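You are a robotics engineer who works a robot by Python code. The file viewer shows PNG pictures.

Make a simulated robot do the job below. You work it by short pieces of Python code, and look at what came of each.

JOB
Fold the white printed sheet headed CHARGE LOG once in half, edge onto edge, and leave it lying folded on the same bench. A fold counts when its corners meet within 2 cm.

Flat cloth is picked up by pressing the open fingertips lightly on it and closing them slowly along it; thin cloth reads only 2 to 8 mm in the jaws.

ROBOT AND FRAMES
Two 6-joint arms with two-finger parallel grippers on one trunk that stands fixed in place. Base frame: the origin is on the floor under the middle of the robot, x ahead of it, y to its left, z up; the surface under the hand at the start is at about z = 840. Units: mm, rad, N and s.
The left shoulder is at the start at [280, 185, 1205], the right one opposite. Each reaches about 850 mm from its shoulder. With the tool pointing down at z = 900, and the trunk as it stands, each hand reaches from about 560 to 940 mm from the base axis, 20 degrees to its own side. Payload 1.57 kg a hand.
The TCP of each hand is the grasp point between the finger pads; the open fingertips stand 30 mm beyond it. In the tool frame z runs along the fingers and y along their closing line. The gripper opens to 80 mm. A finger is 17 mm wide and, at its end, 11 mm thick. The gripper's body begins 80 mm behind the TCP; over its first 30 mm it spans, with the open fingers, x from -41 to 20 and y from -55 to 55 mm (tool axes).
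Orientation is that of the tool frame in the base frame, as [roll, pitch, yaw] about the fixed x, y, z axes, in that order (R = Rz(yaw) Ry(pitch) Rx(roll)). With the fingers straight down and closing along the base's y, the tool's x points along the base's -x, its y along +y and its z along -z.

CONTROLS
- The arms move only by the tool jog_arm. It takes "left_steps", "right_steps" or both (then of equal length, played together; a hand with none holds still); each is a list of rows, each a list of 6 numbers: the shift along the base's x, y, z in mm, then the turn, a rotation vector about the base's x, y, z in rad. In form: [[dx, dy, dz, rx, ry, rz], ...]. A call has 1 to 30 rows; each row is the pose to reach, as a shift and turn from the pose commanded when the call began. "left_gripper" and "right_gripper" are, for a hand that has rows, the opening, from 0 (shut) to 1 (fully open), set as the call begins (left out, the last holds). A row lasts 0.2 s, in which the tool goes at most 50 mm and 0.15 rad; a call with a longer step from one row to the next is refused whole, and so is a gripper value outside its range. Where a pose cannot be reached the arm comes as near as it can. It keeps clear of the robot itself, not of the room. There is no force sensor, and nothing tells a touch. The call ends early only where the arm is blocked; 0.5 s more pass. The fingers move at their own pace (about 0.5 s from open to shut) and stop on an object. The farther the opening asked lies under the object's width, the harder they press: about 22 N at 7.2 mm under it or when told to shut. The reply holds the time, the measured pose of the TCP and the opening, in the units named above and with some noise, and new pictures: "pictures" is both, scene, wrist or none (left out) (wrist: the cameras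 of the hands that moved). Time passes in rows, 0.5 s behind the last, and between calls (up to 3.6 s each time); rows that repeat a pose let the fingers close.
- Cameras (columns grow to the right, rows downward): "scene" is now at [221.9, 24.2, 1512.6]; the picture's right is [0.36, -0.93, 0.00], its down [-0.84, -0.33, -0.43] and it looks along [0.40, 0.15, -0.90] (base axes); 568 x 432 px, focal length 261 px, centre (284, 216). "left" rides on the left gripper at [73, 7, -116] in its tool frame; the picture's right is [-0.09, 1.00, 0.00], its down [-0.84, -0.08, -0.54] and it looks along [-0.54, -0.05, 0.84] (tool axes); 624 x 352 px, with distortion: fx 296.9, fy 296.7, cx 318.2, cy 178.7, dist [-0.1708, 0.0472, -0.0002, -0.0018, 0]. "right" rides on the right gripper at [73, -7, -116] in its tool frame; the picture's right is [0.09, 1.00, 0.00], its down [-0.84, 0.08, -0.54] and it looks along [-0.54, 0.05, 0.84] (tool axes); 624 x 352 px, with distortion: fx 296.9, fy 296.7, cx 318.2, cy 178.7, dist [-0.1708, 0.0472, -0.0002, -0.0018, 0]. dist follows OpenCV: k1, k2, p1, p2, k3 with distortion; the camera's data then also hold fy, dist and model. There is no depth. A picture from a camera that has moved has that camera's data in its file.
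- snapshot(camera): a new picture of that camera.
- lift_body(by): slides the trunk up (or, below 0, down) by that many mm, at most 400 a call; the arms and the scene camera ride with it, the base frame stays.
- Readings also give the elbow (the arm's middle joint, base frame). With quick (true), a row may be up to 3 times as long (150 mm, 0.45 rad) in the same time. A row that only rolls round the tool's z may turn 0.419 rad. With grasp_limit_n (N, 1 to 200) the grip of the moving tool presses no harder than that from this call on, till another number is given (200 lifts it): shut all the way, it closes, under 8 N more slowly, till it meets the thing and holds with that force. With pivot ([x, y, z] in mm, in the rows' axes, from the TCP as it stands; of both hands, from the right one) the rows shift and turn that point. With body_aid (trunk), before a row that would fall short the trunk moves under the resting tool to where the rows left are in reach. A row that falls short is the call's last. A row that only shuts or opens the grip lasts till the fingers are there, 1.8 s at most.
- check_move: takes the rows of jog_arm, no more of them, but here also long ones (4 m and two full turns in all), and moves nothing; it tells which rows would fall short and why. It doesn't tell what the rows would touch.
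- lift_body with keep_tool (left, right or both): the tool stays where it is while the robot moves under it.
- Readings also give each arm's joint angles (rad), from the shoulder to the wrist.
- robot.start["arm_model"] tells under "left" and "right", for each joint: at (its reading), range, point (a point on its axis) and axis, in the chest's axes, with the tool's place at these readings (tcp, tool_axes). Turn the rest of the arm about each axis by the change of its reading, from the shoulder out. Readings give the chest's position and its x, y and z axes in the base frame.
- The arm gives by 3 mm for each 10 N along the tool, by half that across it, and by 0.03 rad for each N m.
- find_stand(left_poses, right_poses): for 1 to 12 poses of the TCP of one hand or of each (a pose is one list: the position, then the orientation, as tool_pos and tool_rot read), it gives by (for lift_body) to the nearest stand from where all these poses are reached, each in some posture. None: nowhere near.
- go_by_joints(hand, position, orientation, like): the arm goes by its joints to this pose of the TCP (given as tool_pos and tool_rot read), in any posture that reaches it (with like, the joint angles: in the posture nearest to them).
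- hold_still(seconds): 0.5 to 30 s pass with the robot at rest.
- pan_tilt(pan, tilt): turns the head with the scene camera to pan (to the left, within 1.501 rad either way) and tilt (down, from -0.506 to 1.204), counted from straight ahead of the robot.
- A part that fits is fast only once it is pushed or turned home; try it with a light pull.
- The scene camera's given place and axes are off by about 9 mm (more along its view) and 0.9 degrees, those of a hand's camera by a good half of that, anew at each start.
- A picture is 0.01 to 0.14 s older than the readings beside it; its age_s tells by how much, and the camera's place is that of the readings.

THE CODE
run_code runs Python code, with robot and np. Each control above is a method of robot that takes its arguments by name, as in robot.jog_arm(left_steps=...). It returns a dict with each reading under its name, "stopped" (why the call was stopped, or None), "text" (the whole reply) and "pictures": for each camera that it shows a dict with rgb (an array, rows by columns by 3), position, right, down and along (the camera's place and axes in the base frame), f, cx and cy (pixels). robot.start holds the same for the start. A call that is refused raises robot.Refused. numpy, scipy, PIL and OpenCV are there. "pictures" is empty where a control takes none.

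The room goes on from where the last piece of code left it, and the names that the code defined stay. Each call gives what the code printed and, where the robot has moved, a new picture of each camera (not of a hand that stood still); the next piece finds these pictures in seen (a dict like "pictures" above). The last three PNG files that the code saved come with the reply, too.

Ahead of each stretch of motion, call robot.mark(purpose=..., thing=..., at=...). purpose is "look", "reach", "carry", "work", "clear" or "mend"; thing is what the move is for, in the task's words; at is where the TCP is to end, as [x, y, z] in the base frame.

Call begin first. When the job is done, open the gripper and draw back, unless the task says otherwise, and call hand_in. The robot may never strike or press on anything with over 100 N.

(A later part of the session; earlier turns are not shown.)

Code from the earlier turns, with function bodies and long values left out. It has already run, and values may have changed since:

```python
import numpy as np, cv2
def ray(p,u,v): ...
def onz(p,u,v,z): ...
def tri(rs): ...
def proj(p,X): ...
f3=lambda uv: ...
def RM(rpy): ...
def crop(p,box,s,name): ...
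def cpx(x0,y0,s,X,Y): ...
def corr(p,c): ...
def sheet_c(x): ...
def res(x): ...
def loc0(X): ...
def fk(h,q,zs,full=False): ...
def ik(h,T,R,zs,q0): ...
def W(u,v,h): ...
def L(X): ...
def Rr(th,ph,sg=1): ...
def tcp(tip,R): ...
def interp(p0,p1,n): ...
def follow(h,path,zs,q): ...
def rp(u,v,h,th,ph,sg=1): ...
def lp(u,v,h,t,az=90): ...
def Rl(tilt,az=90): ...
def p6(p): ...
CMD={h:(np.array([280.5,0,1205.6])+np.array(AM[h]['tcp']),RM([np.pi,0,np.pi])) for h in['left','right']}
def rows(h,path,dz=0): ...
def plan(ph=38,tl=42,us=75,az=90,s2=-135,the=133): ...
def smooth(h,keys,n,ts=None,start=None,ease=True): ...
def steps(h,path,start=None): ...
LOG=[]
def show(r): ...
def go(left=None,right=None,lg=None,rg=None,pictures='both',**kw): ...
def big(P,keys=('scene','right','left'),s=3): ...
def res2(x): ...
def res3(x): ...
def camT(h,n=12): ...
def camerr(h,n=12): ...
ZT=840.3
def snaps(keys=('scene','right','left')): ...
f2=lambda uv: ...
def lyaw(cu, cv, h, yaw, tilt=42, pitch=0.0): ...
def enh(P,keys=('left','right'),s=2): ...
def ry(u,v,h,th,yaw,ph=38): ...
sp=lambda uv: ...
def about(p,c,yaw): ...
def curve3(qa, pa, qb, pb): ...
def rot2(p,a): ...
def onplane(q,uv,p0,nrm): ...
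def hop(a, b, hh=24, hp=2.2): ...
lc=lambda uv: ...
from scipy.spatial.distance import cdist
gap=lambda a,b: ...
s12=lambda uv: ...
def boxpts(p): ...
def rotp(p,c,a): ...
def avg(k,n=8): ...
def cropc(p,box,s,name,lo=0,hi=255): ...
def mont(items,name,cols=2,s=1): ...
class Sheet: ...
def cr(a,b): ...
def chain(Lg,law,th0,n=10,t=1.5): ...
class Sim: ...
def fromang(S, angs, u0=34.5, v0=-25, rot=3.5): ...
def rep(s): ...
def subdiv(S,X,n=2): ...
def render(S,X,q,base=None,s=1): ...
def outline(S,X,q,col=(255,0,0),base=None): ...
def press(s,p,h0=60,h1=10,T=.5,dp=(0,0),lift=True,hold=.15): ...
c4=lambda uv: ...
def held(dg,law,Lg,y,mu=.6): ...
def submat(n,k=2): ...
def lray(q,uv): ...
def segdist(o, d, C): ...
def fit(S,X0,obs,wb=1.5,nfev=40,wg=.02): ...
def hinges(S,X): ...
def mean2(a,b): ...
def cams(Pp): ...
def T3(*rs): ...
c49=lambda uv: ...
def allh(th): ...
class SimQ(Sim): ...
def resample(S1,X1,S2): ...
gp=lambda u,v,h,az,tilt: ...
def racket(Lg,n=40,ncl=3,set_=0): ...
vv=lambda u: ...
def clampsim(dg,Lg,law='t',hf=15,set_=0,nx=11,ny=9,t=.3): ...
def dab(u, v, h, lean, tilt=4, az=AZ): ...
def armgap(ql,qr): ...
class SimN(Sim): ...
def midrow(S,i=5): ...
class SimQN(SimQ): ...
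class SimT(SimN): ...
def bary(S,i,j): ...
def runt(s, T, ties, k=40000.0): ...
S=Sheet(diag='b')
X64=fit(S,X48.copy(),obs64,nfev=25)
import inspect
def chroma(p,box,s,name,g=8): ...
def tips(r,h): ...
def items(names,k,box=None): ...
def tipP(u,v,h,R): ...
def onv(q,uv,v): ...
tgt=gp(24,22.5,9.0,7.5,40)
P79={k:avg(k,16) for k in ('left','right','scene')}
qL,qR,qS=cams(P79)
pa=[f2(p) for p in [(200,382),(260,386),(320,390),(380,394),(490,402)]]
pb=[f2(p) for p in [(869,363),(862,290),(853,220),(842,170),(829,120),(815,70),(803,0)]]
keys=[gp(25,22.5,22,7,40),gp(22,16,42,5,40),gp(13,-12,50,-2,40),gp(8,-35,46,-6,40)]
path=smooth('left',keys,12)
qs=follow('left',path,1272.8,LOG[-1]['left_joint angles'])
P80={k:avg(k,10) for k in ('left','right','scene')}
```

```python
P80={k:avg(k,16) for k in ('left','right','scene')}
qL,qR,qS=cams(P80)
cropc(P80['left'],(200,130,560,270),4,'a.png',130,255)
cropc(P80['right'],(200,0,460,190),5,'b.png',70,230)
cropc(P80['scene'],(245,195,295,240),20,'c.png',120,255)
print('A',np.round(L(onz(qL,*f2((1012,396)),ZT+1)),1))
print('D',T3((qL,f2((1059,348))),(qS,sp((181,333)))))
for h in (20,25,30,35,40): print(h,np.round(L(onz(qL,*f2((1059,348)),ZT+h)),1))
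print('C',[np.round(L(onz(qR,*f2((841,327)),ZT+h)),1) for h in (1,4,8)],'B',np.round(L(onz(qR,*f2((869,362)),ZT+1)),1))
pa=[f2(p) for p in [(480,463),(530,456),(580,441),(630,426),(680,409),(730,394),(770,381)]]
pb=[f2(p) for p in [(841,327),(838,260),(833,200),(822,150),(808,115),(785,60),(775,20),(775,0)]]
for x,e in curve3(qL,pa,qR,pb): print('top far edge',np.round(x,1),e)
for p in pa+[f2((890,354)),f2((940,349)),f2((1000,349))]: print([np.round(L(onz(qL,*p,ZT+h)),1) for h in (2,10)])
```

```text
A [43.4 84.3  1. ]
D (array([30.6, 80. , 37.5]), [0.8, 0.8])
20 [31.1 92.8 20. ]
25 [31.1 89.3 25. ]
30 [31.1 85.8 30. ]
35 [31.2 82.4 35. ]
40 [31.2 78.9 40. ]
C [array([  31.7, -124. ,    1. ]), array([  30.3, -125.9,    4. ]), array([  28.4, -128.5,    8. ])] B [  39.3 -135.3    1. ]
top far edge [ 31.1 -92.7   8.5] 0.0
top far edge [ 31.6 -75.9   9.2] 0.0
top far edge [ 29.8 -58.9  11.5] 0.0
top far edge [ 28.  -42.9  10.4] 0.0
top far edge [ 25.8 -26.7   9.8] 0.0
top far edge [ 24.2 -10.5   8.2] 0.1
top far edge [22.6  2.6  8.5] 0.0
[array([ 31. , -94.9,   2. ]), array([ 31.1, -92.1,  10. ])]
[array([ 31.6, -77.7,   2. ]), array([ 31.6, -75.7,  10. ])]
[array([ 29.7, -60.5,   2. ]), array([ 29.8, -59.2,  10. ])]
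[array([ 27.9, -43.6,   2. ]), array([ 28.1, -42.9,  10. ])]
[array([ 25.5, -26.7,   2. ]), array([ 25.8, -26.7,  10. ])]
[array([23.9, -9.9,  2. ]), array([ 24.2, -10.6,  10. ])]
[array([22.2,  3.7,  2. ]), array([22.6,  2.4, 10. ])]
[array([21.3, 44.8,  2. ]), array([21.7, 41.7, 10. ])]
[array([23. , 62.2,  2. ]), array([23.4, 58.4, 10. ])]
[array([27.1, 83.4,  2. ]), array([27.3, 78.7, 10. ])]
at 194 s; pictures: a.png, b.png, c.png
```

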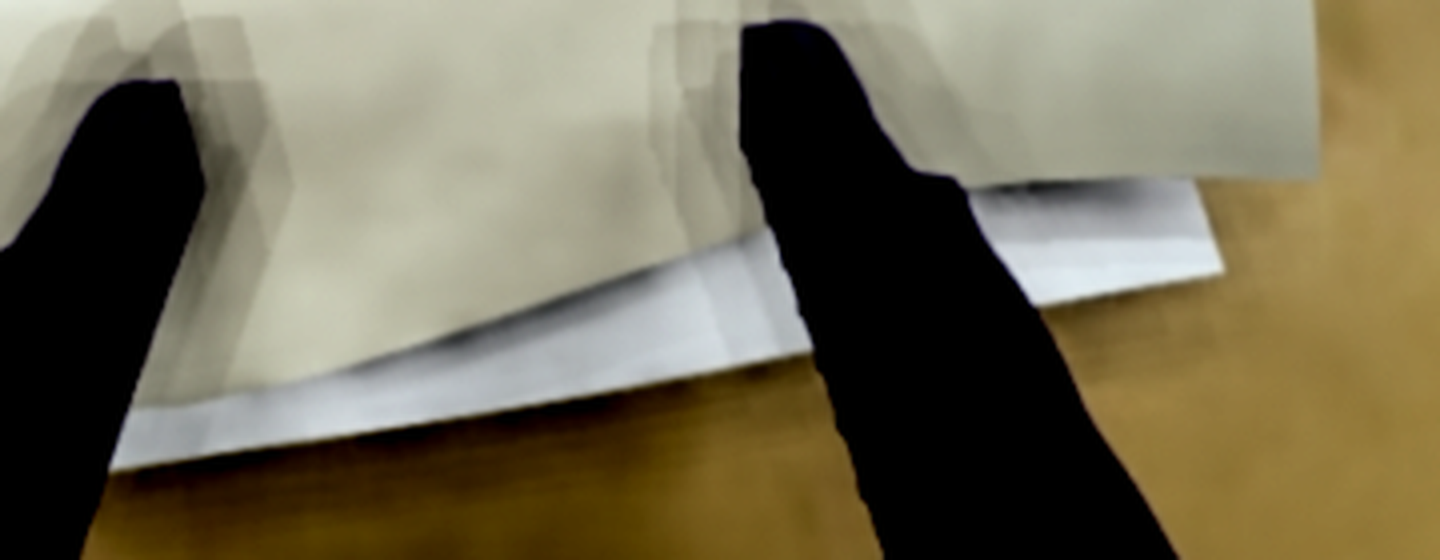

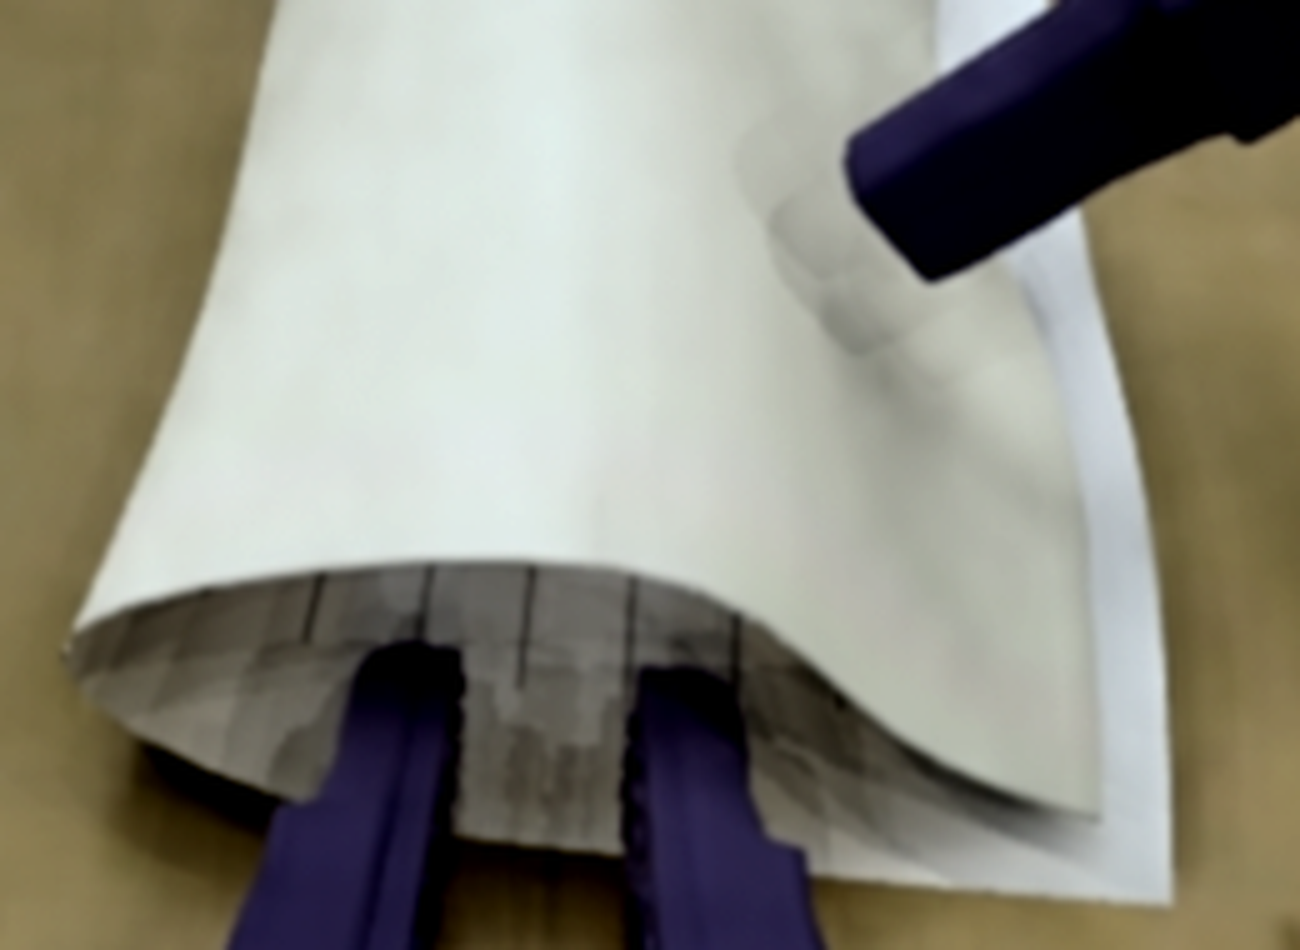

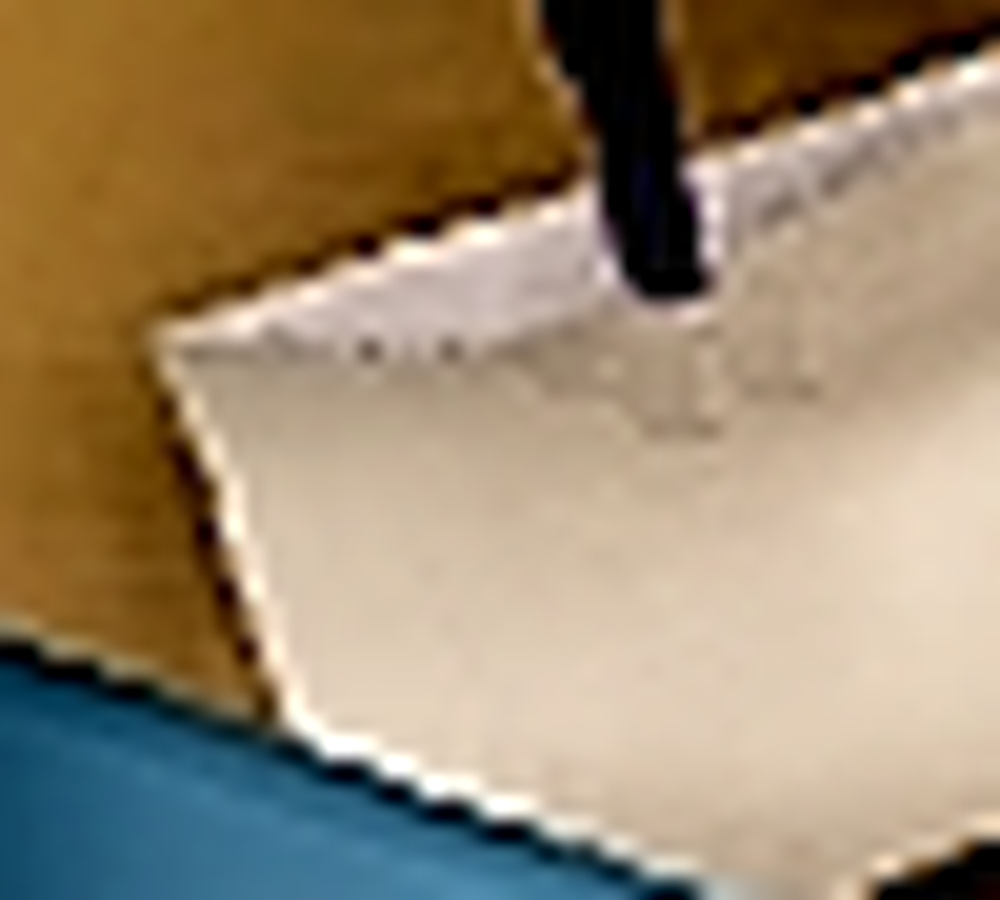

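```python
p1=smooth('left',[gp(0,-35,36,2,40),gp(-2.5,-35,24,5,40),gp(-1.5,-35,11.5,5,40)],8)
tgt=gp(17,-39,10.5,0.5,40)
p2=smooth('left',[tgt],10,start=p1[-1])
path=p1+p2
print(steps('left',path),min(gap(p,CMD['right']) for p in path))
robot.mark(purpose='mend',thing='top layer of the CHARGE LOG sheet, edge onto edge',at=[float(x) for x in tgt[0]])
r=go(left=path,pictures=None)
P81={k:avg(k,10) for k in ('left','right','scene')}
enh(P81)
cropc(P81['scene'],(230,170,350,260),8,'scene.png')
```

```text
(np.float64(8.019728333033852), 0.03575907733420192) 24.270694299756233
t 198.3 stopped None chest [279.4, -0.8, 1272.9]
left tip [ 10.56 -38.77  10.95] err [-0.4   0.28  0.42] rot err mrad [1.2  1.88 1.31] open 70.0 q [0.129, 1.312, 0.0, 1.623, 0.522, 0.873, 0.161]
right tip [ -35.82 -121.3     7.71] err [0.31 0.46 2.5 ] rot err mrad [15.8  -0.25  5.16] open 17.8 q [-0.117, 1.621, 0.0, 1.093, 0.803, 1.344, 0.349]
at 198 s; pictures: scene, left, left.png, right.png, scene.png
```

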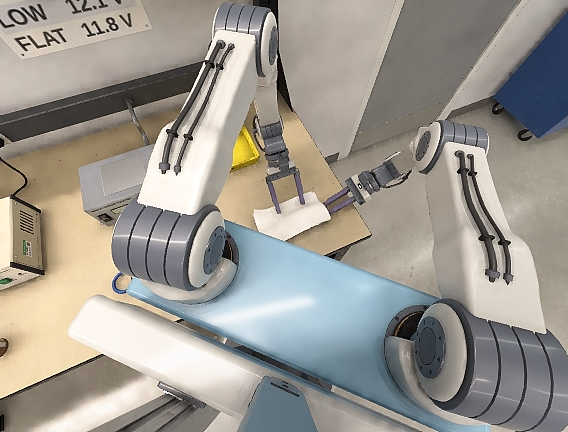

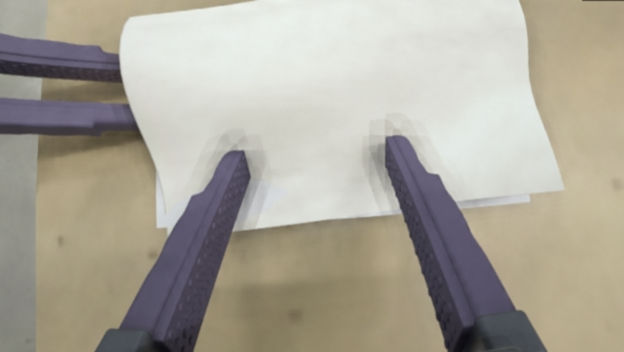

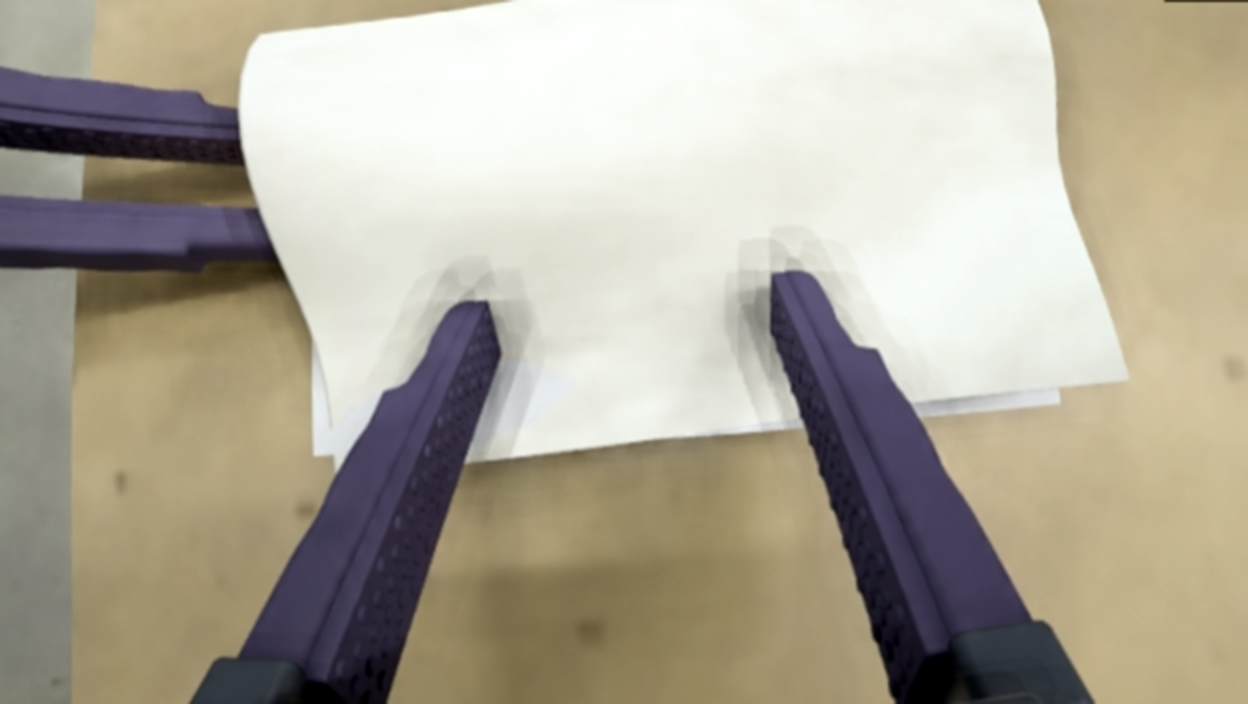

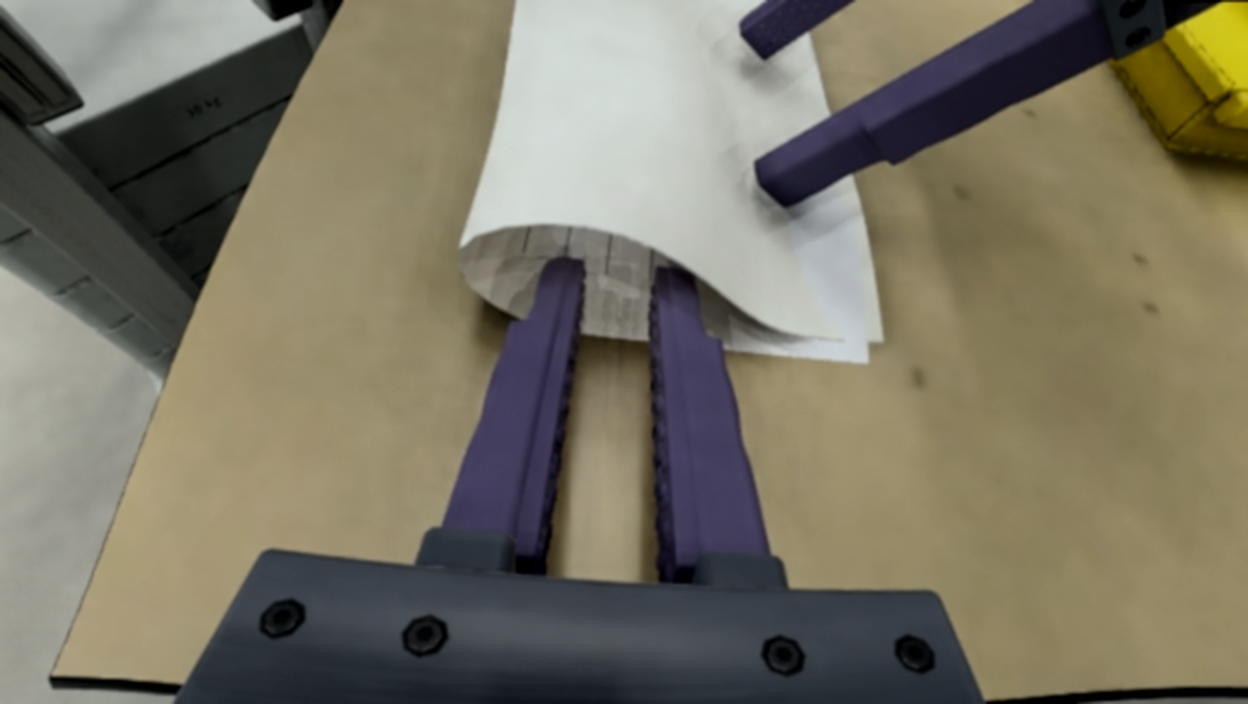

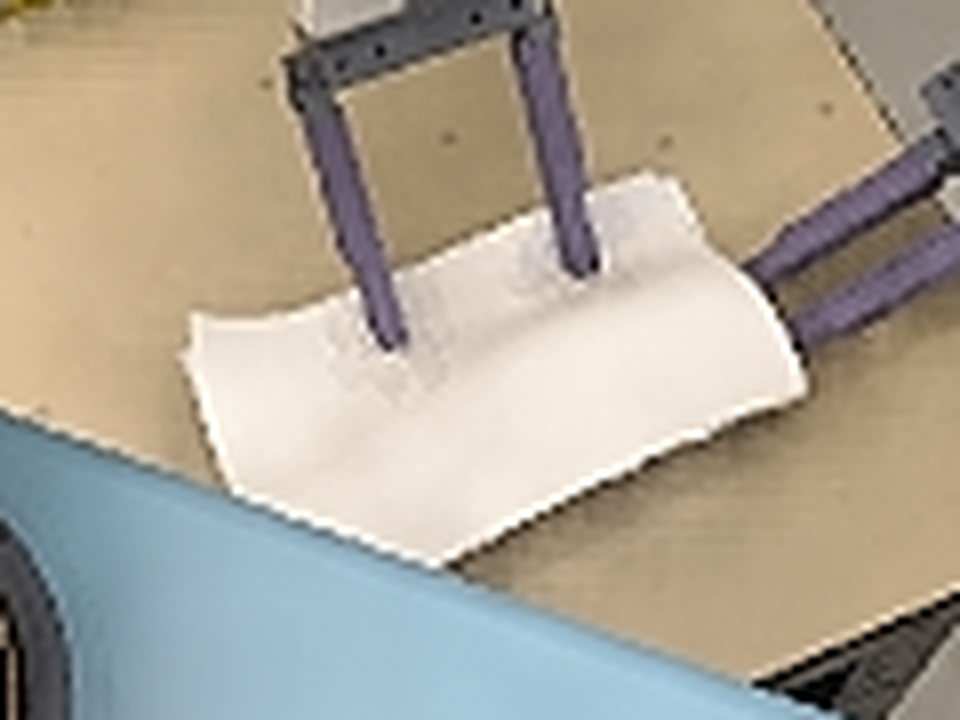

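```python
qL,qR,qS=cams(P81)
print('A',np.round(L(onz(qL,*f2((1060,403)),ZT+1)),1))
print('D',T3((qL,f2((1129,379))),(qS,sp((193,313)))))
print('C',np.round(L(onz(qR,*f2((884,343)),ZT+1)),1),'B',np.round(L(onz(qR,*f2((869,362)),ZT+1)),1),np.round(L(onz(qL,*f2((314,455)),ZT+1)),1))
for p in [(470,463),(560,453),(640,441),(720,431),(800,420)]: print('top edge',np.round(L(onz(qL,*f2(p),ZT+1.5)),1))
for p in [(720,435),(800,428),(925,417)]: print('bot edge',np.round(L(onz(qL,*f2(p),ZT+1.5)),1))
tgt=gp(27,-44,10.5,-4.5,40)
path=smooth('left',[tgt],8)
print(steps('left',path),[round(gap(p,CMD['right'])) for p in path])
```

```text
A [41.  78.9  1. ]
D (array([36.7, 72.7, 36.7]), [0.2, 0.2])
C [  45.2 -128.2    1. ] B [  39.3 -135.3    1. ] [  40.5 -134.7    1. ]
top edge [ 44.8 -86.3   1.5]
top edge [ 43.4 -61.    1.5]
top edge [ 41.6 -39.3   1.5]
top edge [ 40.5 -17.9   1.5]
top edge [39.2  3.6  1.5]
bot edge [ 41.5 -18.    1.5]
bot edge [41.3  3.4  1.5]
bot edge [41.3 38.   1.5]
(np.float64(1.8067596063312605), 0.013464942471440713) [24, 23, 23, 22, 22, 21, 21, 21]
at 198 s; pictures: none, as the robot has not moved
```

```python
def boxpts2(p,o):
    T,R=p;g=[[x_,y_,z_] for x_ in np.linspace(-41,20,7) for y_ in np.linspace(-55,55,12) for z_ in(-80,-95,-110,-128,-145)]
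    g+=[[x_,s*(o/2+y_),z_] for x_ in(-10,0,10) for s in(-1,1) for y_ in(0,11,17) for z_ in np.linspace(-80,30,23) if y_<17 or z_<0]
    g+=[[73+x_,y_,-125+z_] for x_ in(-25,0,25) for y_ in(-28,0,28) for z_ in(-25,0,25)]
    return T+np.array(g)@R.T
gap2=lambda a,b,oa=70,ob=18:cdist(boxpts2(a,oa),boxpts2(b,ob)).min()
g=[round(gap2(p,CMD['right'])) for p in path];print(g)
if min(g)>22:
    robot.mark(purpose='mend',thing='top layer of the CHARGE LOG sheet, edge onto edge',at=[float(x) for x in tgt[0]])
    r=go(left=path,pictures=None)
    P82={k:avg(k,10) for k in ('left','right','scene')}
    enh(P82)
    cropc(P82['scene'],(230,170,350,260),8,'scene.png')
```

```text
[38, 38, 38, 38, 38, 38, 38, 38]
t 200.4 stopped None chest [279.4, -0.8, 1272.9]
left tip [ 19.69 -41.86   9.35] err [-1.29  1.64 -1.18] rot err mrad [ 0.6   1.83 -0.78] open 70.0 q [0.108, 1.335, 0.0, 1.532, 0.443, 0.941, 0.182]
right tip [ -35.82 -121.3     7.71] err [0.31 0.46 2.5 ] rot err mrad [15.8  -0.25  5.16] open 17.8 q [-0.117, 1.621, 0.0, 1.093, 0.803, 1.344, 0.349]
at 201 s; pictures: scene, left, left.png, right.png, scene.png
```

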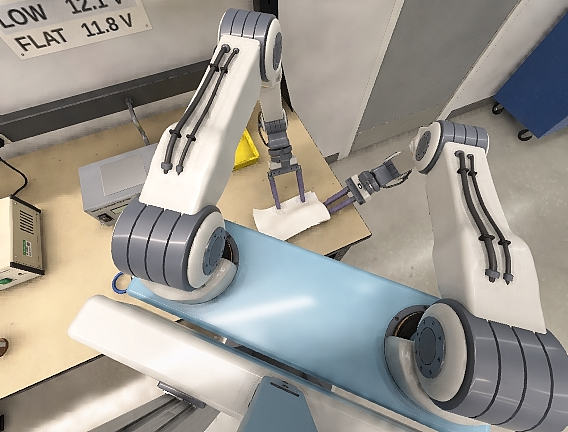

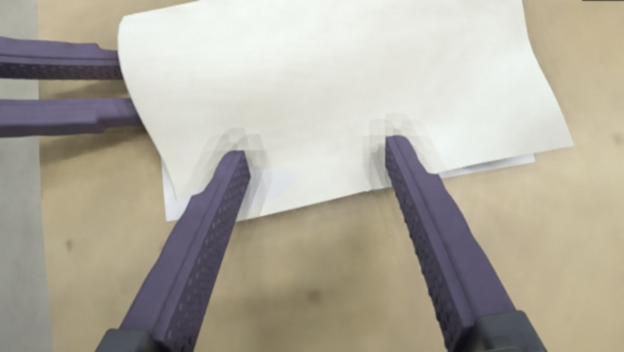

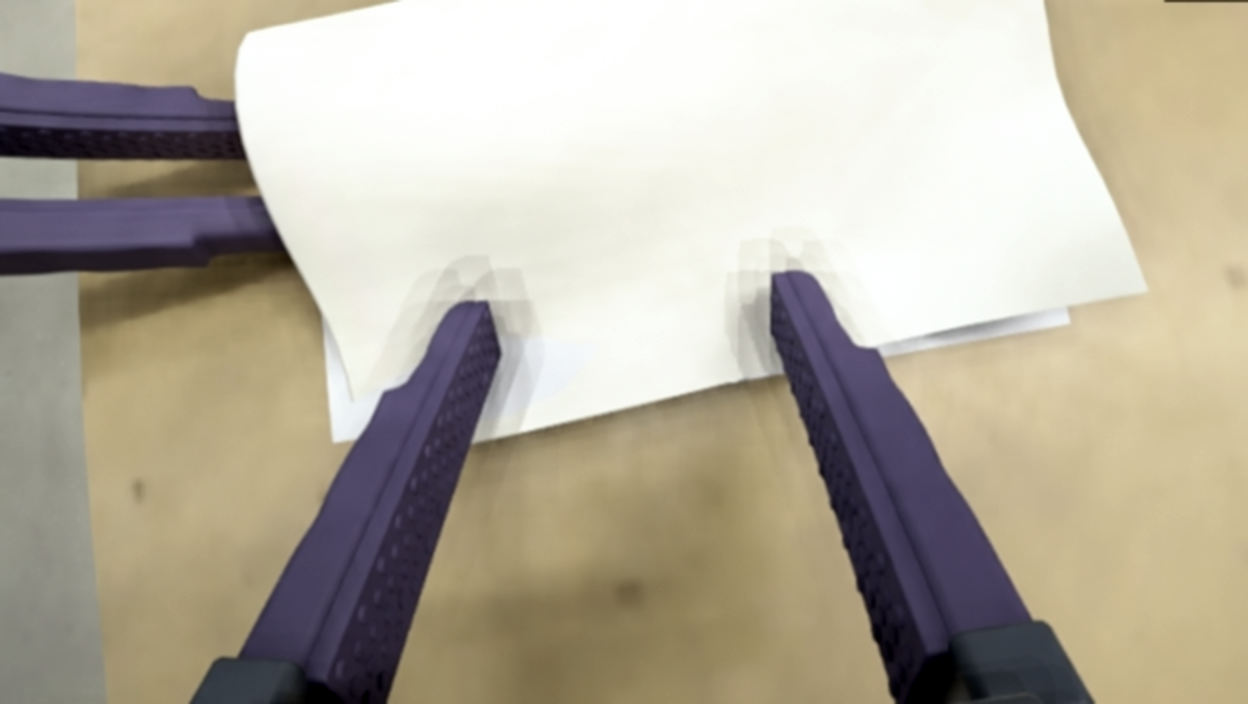

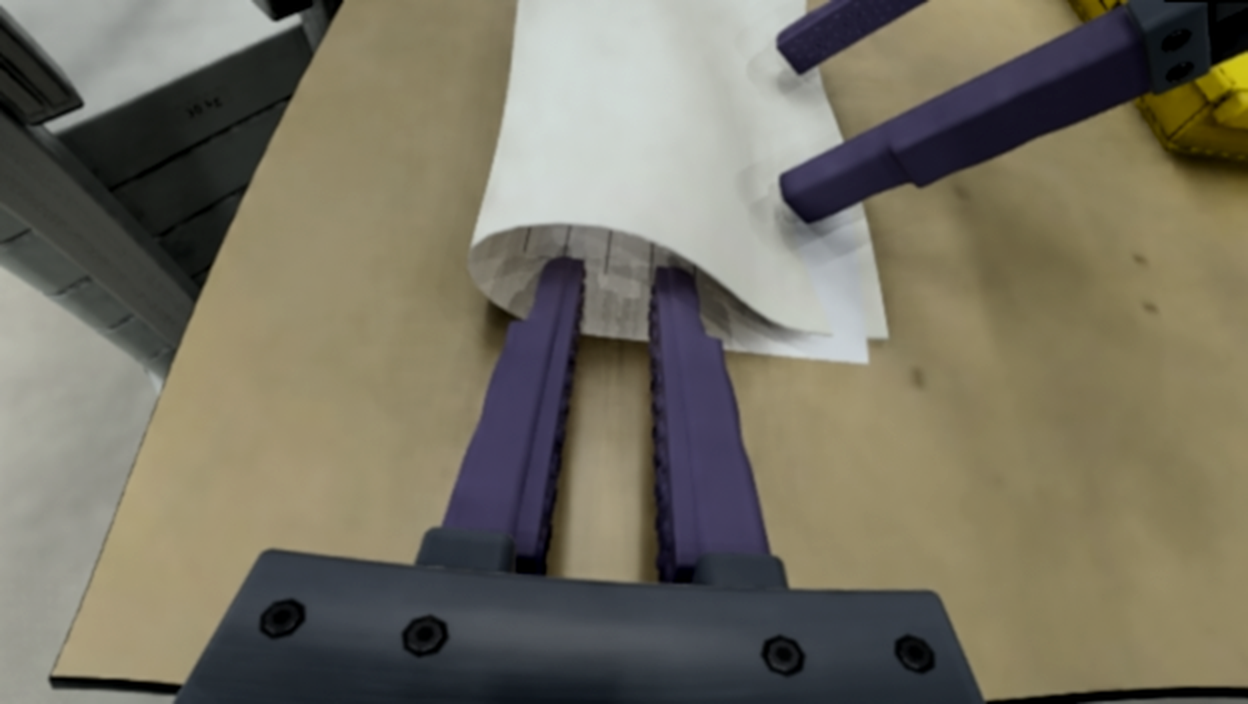

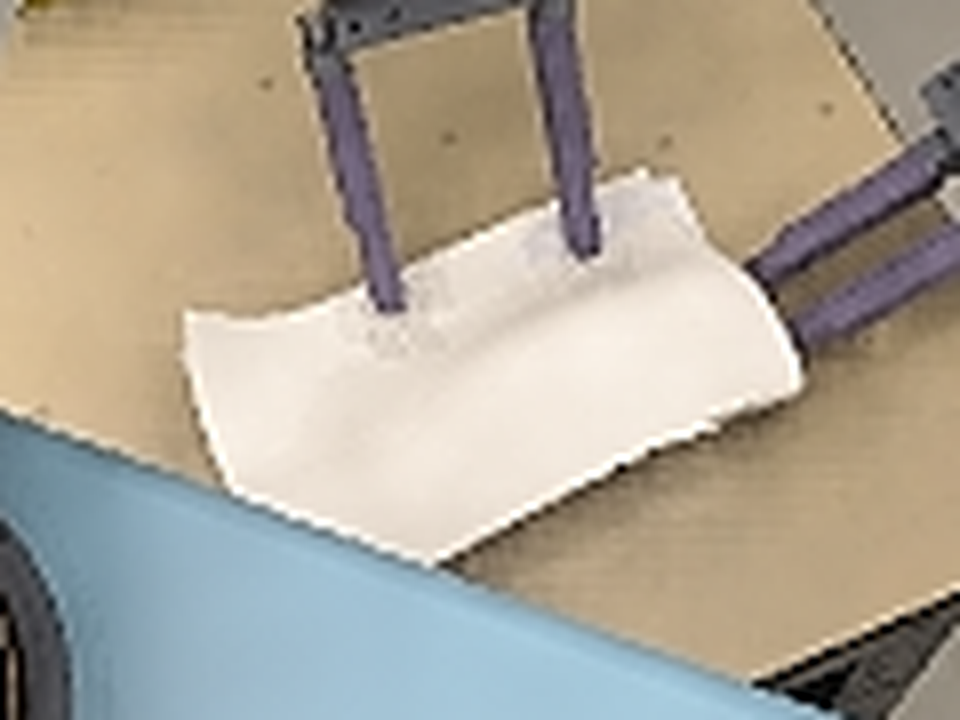

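```python
def it2(names,k,box,lo=120):
    out=[]
    for n in names:
        a=globals()[n][k]['rgb'][box[1]:box[3],box[0]:box[2]].astype(float)
        out.append((n,np.clip((a-lo)*255/(255-lo),0,255).astype(np.uint8)))
    return out
mont(it2(['P51','P52','P53','P54','P56'],'left',(100,0,200,260))+it2(['P57','P58','P59','P60'],'left',(5,0,105,260)),'a.png',cols=9,s=2.2)
mont(it2(['P51','P52','P53','P54'],'right',(90,100,520,330),60),'b.png',cols=2,s=2)
for n,uvL,uvR in [('P53',(133,15),(132,138)),('P54',(115,7),(156,127))]:
    qL_,qR_,qS_=cams(globals()[n]);print(n,T3((qL_,uvL),(qR_,uvR)))
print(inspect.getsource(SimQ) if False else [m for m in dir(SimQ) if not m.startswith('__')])
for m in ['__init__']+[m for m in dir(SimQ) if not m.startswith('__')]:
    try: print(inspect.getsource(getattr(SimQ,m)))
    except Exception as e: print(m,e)
```

```text
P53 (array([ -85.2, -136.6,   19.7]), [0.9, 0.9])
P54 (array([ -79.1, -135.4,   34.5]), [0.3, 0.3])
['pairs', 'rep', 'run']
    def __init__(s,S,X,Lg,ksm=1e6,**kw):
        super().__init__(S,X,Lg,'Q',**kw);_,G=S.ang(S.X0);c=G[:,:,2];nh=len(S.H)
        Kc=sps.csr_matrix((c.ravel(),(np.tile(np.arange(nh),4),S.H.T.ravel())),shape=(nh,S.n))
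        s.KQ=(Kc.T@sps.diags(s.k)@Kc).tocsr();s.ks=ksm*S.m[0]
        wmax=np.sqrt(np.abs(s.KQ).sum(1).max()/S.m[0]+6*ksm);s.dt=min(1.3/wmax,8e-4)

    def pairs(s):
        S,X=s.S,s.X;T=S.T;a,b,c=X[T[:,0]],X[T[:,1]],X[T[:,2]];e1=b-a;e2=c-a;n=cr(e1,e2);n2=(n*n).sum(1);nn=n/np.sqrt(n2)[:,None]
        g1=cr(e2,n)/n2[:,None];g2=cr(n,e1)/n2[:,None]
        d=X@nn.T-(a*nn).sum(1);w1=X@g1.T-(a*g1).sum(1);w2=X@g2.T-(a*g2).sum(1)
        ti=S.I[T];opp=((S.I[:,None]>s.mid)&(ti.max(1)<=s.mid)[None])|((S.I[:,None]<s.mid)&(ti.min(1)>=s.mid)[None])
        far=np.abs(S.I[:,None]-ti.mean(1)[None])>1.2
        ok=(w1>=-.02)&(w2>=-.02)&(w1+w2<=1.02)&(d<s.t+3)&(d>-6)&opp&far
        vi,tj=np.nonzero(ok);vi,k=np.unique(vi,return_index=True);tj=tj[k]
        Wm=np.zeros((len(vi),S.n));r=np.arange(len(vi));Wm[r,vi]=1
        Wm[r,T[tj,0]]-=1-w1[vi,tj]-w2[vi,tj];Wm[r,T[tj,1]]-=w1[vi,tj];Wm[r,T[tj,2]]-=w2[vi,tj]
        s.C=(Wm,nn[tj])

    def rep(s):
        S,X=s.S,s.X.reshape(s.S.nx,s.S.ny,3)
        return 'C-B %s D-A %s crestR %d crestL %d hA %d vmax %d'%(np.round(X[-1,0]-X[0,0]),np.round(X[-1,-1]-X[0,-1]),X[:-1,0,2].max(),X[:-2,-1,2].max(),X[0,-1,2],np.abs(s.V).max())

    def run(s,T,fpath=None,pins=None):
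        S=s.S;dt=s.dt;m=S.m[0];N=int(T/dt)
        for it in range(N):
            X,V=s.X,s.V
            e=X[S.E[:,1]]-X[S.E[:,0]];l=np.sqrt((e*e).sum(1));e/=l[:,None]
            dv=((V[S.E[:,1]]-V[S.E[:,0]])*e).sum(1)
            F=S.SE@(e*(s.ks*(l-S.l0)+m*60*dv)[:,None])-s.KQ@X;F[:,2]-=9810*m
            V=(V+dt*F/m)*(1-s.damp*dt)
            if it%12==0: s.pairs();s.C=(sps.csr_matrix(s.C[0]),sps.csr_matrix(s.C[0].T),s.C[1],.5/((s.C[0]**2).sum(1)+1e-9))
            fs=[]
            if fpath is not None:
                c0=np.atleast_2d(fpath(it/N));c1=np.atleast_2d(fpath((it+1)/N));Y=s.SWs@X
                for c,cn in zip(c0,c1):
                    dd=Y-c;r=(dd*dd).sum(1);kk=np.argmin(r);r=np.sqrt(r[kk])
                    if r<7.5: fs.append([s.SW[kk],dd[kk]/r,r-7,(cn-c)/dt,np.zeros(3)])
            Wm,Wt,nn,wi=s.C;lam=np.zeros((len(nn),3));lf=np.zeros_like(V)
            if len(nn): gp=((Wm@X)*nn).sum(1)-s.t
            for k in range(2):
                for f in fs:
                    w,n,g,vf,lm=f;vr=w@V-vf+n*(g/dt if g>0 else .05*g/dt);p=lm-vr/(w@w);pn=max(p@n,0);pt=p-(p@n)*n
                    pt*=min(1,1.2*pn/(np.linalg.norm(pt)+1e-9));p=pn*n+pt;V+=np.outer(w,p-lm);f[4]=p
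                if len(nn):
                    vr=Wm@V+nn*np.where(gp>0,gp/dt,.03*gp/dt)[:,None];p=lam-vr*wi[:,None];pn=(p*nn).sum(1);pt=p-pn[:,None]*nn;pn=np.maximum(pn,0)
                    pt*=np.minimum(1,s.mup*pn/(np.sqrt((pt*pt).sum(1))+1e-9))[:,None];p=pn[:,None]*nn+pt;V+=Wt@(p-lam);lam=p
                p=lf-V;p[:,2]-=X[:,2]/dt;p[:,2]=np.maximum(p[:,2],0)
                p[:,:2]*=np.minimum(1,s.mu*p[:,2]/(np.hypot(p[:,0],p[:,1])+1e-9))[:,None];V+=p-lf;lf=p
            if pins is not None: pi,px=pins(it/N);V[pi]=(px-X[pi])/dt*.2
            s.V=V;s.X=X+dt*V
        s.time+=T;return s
at 201 s; pictures: a.png, b.png
```

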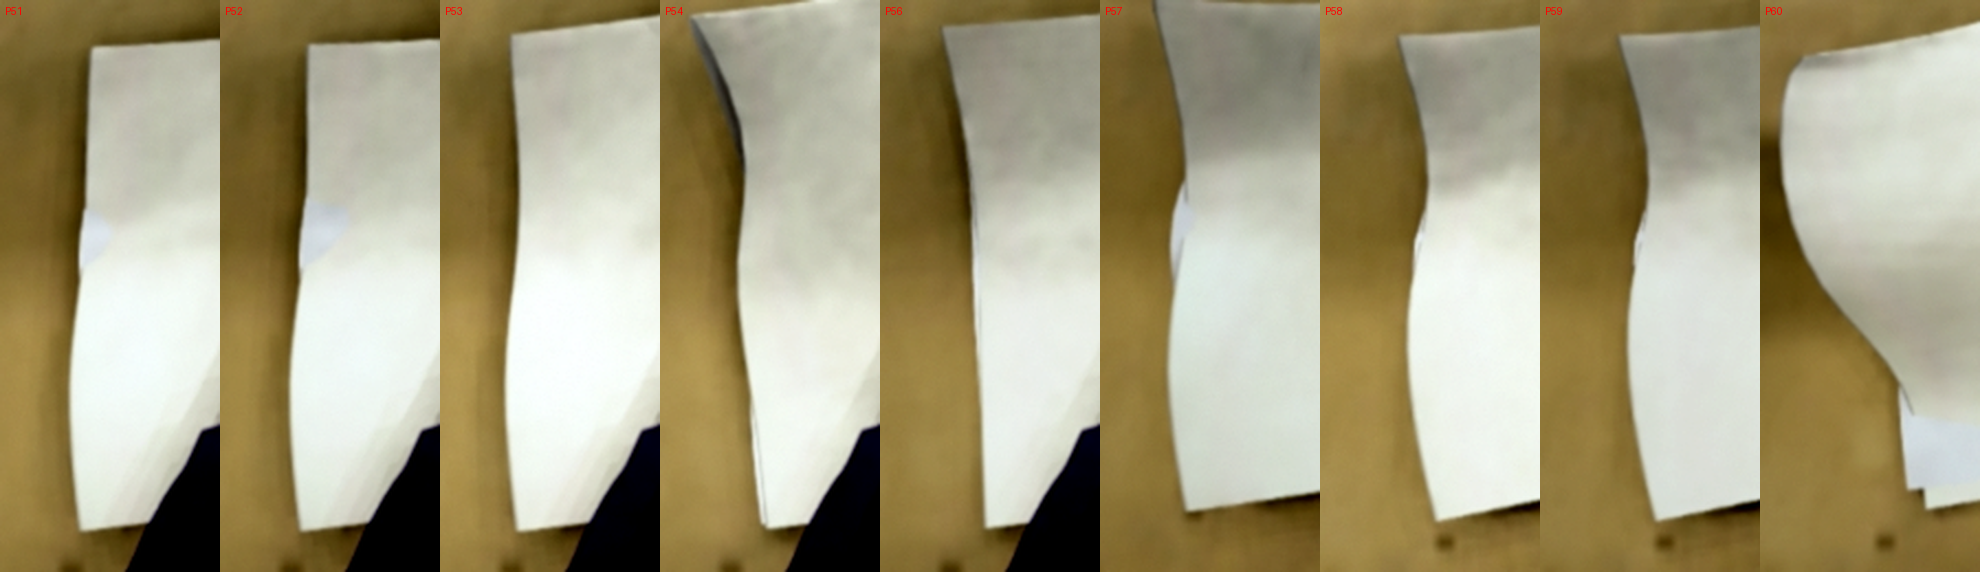

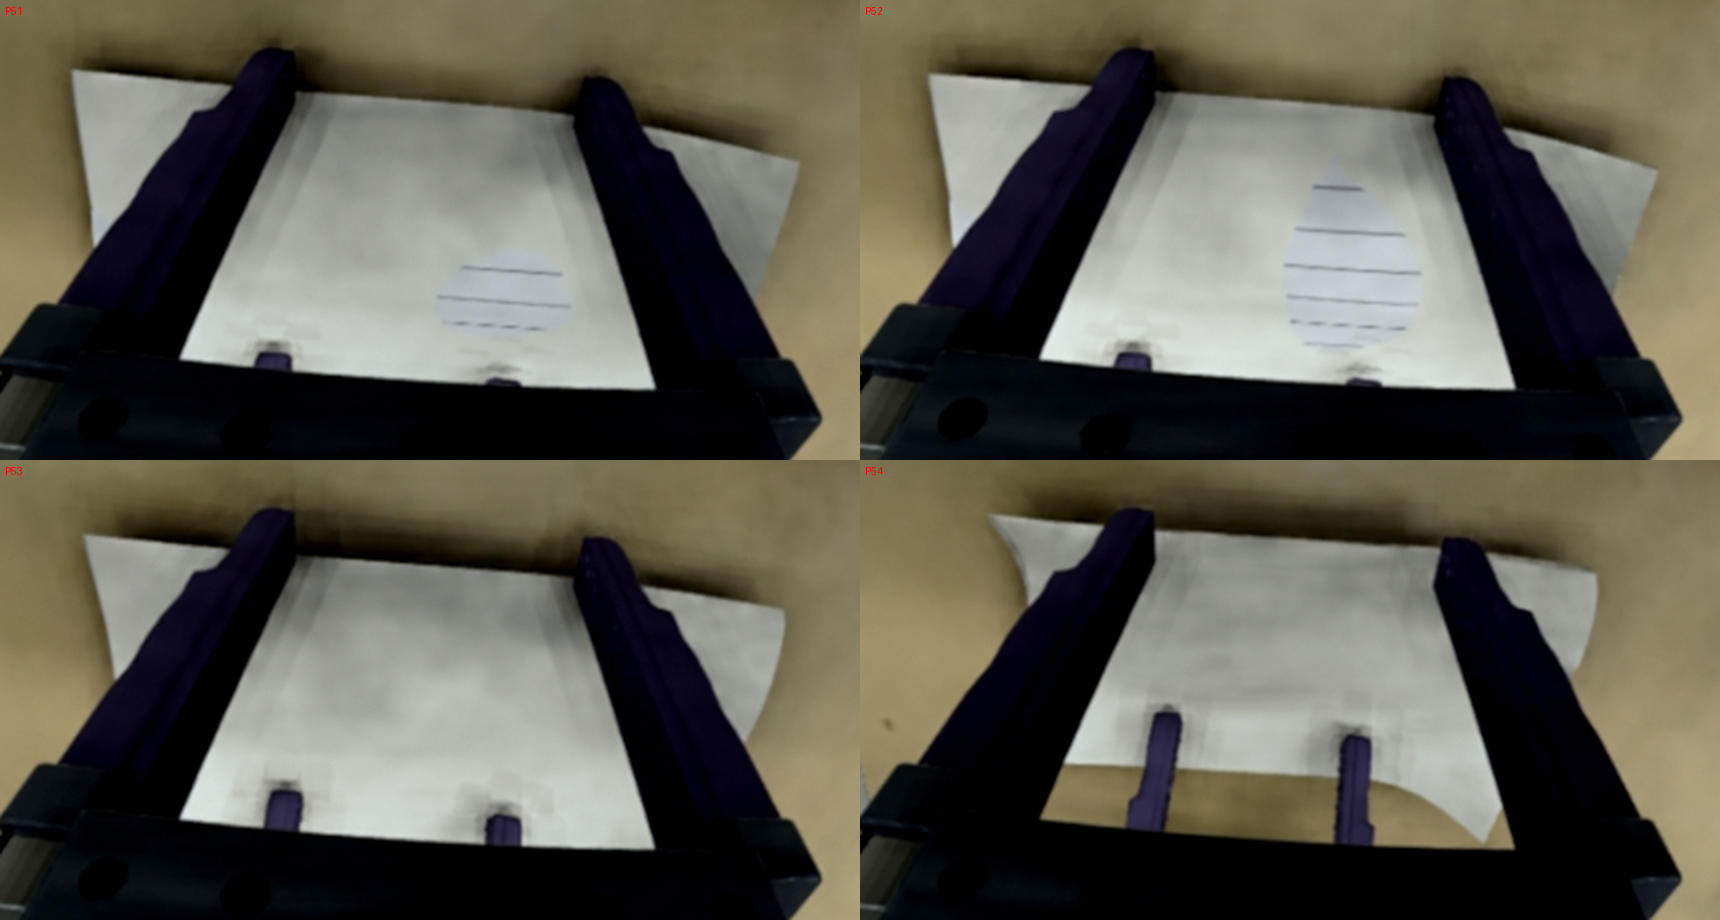

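```python
print(SimQ.__mro__)
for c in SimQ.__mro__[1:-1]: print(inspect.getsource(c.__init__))
print(type(S),S.nx,S.ny)
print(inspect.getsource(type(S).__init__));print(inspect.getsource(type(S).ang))
print(np.round(X64.reshape(S.nx,S.ny,3)[:,0]).tolist());print(np.round(X64.reshape(S.nx,S.ny,3)[:,-1]).tolist())
import os;print(os.cpu_count())
```

```text
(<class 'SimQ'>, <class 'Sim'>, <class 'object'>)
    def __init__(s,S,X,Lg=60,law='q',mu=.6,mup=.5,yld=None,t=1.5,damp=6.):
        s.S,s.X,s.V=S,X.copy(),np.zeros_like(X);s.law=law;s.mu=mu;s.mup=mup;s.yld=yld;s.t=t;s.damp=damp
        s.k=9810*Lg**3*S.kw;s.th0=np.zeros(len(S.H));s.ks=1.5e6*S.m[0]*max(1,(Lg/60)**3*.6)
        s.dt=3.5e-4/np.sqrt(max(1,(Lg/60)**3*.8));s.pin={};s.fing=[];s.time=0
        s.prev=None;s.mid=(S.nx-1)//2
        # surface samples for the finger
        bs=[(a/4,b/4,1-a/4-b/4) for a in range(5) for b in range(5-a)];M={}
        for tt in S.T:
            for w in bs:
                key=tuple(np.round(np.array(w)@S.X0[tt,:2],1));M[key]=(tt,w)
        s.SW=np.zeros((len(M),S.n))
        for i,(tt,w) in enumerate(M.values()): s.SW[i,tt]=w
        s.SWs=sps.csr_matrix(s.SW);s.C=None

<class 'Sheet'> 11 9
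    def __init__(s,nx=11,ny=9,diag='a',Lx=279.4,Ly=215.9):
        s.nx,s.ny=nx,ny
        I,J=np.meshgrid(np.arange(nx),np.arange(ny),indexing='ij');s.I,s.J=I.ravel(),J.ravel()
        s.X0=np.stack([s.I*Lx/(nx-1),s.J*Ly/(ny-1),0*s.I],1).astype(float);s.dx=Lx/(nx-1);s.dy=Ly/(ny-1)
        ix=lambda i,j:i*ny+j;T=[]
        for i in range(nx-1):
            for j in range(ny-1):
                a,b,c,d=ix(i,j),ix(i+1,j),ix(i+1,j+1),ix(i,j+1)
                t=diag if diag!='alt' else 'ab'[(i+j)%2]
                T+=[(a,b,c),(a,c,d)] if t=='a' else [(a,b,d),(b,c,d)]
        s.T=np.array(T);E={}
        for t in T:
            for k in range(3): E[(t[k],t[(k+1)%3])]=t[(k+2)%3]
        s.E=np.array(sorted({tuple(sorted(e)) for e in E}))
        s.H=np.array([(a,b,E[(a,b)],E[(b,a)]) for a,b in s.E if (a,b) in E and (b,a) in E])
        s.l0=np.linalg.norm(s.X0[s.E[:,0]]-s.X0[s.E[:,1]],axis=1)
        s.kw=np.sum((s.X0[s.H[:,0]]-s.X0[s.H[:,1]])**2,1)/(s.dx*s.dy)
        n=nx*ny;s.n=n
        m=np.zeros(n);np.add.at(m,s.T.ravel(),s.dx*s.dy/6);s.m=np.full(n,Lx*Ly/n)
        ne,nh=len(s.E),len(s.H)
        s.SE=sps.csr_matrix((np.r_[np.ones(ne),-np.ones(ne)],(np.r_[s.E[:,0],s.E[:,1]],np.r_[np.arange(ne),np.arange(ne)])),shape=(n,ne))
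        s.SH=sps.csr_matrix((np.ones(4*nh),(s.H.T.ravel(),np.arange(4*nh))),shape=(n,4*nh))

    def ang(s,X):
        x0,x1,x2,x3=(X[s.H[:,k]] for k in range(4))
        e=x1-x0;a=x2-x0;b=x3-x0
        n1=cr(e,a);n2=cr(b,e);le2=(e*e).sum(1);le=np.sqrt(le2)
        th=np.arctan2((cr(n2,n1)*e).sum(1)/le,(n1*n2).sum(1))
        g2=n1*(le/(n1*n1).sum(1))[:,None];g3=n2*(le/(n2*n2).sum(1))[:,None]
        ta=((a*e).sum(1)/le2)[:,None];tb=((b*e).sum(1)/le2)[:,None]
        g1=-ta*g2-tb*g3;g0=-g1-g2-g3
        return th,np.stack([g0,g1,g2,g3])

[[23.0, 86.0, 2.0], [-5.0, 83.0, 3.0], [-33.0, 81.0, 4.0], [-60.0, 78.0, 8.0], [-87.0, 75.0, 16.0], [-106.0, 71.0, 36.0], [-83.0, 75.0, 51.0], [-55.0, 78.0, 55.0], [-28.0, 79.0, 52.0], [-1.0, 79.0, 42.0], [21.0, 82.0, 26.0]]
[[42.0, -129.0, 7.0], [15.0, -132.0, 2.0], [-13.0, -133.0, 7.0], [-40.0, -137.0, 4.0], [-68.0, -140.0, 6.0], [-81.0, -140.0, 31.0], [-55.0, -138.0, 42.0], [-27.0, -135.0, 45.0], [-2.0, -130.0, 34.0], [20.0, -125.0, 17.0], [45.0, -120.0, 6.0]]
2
at 201 s; pictures: none, as the robot has not moved
```

```python
import time as _t
def rep2(s):
    X=s.X.reshape(11,9,3)
    def apex(j):
        a=X[4,j]-X[5,j];b=X[6,j]-X[5,j];return round(np.degrees(np.arccos(a@b/np.linalg.norm(a)/np.linalg.norm(b))))
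    return 'D-A %s C-B %s mid %s hB %d hBm %d crest L%d M%d R%d apex L%d M%d R%d v%d'%(np.round(X[-1,0]-X[0,0]).astype(int),np.round(X[-1,-1]-X[0,-1]).astype(int),np.round(X[-1,3]-X[0,3]).astype(int),X[0,-1,2],X[0,4,2],X[:-1,0,2].max(),X[:-1,4,2].max(),X[:-1,-1,2].max(),apex(0),apex(4),apex(8),np.abs(s.V).max())
SA,SB=Sheet(diag='a'),Sheet(diag='b')
t0=_t.time();RES={}
for dg,SS in (('a',SA),('b',SB)):
  for Lg in (30,40,50):
    for ksm in (3e4,3e5):
        s=SimQ(SS,X64,Lg,ksm=ksm,mu=.8,mup=.8,t=1.0,damp=12.);s.run(1.5);RES[dg,Lg,ksm]=s
        print(dg,Lg,ksm,rep2(s),round(_t.time()-t0))
```

```text
a 30 30000.0 D-A [-6  3  0] C-B [1 4 0] mid [-3  4  1] hB 0 hBm 0 crest L0 M0 R0 apex L2 M2 R2 v0 1
a 30 300000.0 D-A [-1  1  0] C-B [0 1 1] mid [-1  1  1] hB 0 hBm 0 crest L0 M0 R0 apex L2 M2 R2 v0 1
a 40 30000.0 D-A [-3  1  0] C-B [0 0 1] mid [-2  1  1] hB 0 hBm 0 crest L0 M0 R0 apex L7 M7 R5 v0 2
a 40 300000.0 D-A [ 0 -1  1] C-B [0 0 1] mid [ 0 -1  1] hB 0 hBm 0 crest L0 M0 R0 apex L2 M2 R2 v0 3
a 50 30000.0 D-A [ 3 -8  0] C-B [ -2 -10   0] mid [ 1 -8  1] hB 0 hBm 0 crest L0 M0 R0 apex L20 M20 R19 v0 4
a 50 300000.0 D-A [ 1 -2  0] C-B [-1 -3  0] mid [ 0 -2  1] hB 0 hBm 0 crest L0 M0 R0 apex L2 M3 R3 v0 4
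b 30 30000.0 D-A [-5  6  0] C-B [2 8 0] mid [-3  6  1] hB 0 hBm 0 crest L0 M0 R0 apex L5 M6 R7 v0 5
b 30 300000.0 D-A [-1  2  0] C-B [0 2 1] mid [0 2 1] hB 0 hBm 0 crest L0 M0 R0 apex L2 M2 R2 v0 6
b 40 30000.0 D-A [-6  9  0] C-B [ 2 10  0] mid [-3  9  1] hB 0 hBm 0 crest L0 M0 R0 apex L12 M13 R14 v0 6
b 40 300000.0 D-A [-1  2  0] C-B [0 2 1] mid [0 2 1] hB 0 hBm 0 crest L0 M0 R0 apex L3 M2 R2 v0 7
b 50 30000.0 D-A [-8 15  0] C-B [ 2 16  0] mid [-4 15  1] hB 0 hBm 0 crest L0 M0 R0 apex L25 M28 R27 v0 8
b 50 300000.0 D-A [-1  2  0] C-B [1 3 0] mid [0 3 1] hB 0 hBm 0 crest L0 M0 R0 apex L3 M3 R3 v0 9
at 201 s; pictures: none, as the robot has not moved
```

```python
t0=_t.time()
for dg,SS in (('a',SA),('b',SB)):
  for Lg in (55,60,65,72,80):
    for ksm in (1e5,1e6):
        s=SimQ(SS,X64,Lg,ksm=ksm,mu=.8,mup=.8,t=1.0,damp=12.);s.run(1.5);RES[dg,Lg,ksm]=s
        print(dg,Lg,ksm,rep2(s),round(_t.time()-t0))
```

```text
a 55 100000.0 D-A [ 11 -20   0] C-B [-17 -22   0] mid [  1 -21   1] hB 0 hBm 0 crest L33 M29 R25 apex L76 M70 R61 v0 1
a 55 1000000.0 D-A [ 15 -26   0] C-B [-26 -27   1] mid [  0 -27   1] hB 0 hBm 0 crest L44 M40 R36 apex L97 M90 R83 v2 2
a 60 100000.0 D-A [ 23 -42   0] C-B [-36 -41   0] mid [  2 -41   1] hB 0 hBm 0 crest L48 M41 R35 apex L115 M101 R97 v1 3
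a 60 1000000.0 D-A [ 23 -44   0] C-B [-43 -42   4] mid [ -2 -44   1] hB 0 hBm 0 crest L53 M47 R43 apex L119 M107 R107 v0 4
a 65 100000.0 D-A [ 30 -65   0] C-B [-54 -58   4] mid [ -1 -62   1] hB 0 hBm 0 crest L52 M43 R37 apex L128 M111 R119 v0 4
a 65 1000000.0 D-A [ 17 -56   0] C-B [-54 -51  25] mid [ -8 -54  12] hB 0 hBm 0 crest L57 M54 R49 apex L122 M116 R124 v14 5
a 72 100000.0 D-A [-278  -34    0] C-B [-278  -34    0] mid [-278  -34    0] hB 0 hBm 0 crest L0 M0 R0 apex L180 M180 R180 v0 6
a 72 1000000.0 D-A [-277  -36    0] C-B [-277  -36    0] mid [-277  -36    0] hB 0 hBm 0 crest L0 M0 R0 apex L180 M180 R180 v0 6
a 80 100000.0 D-A [-278  -36    0] C-B [-278  -37    0] mid [-278  -37    0] hB 0 hBm 0 crest L0 M0 R0 apex L180 M180 R180 v0 7
a 80 1000000.0 D-A [-277  -38    0] C-B [-277  -38    0] mid [-277  -38    0] hB 0 hBm 0 crest L0 M0 R0 apex L180 M180 R180 v0 8
b 55 100000.0 D-A [-23  21   0] C-B [10 26  0] mid [-10  23   1] hB 0 hBm 0 crest L27 M32 R36 apex L67 M77 R85 v1 9
b 55 1000000.0 D-A [-32  23   1] C-B [11 31  0] mid [-16  26   1] hB 0 hBm 0 crest L36 M40 R45 apex L85 M91 R100 v1 10
b 60 100000.0 D-A [-43  34   0] C-B [14 46  0] mid [-21  39   1] hB 0 hBm 0 crest L35 M41 R48 apex L97 M101 R115 v1 10
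b 60 1000000.0 D-A [-48  33   3] C-B [15 48  0] mid [-25  38   1] hB 0 hBm 0 crest L42 M47 R54 apex L104 M107 R120 v0 11
b 65 100000.0 D-A [-61  46   4] C-B [18 68  0] mid [-32  54   3] hB 0 hBm 0 crest L37 M43 R52 apex L117 M111 R128 v0 12
b 65 1000000.0 D-A [-60  40  21] C-B [12 60  0] mid [-32  48  15] hB 0 hBm 0 crest L49 M53 R57 apex L120 M116 R125 v4 12
b 72 100000.0 D-A [-279  -17    0] C-B [-280  -17    0] mid [-279  -17    0] hB 0 hBm 0 crest L0 M0 R0 apex L180 M180 R180 v0 13
b 72 1000000.0 D-A [-279  -21    0] C-B [-279  -21    0] mid [-279  -21    0] hB 0 hBm 0 crest L0 M0 R0 apex L180 M180 R180 v0 13
b 80 100000.0 D-A [-280  -14    0] C-B [-280  -15    0] mid [-280  -14    0] hB 0 hBm 0 crest L0 M0 R0 apex L180 M180 R180 v0 14
b 80 1000000.0 D-A [-279  -17    0] C-B [-279  -17    0] mid [-279  -17    0] hB 0 hBm 0 crest L0 M0 R0 apex L180 M180 R180 v0 14
at 201 s; pictures: none, as the robot has not moved
```

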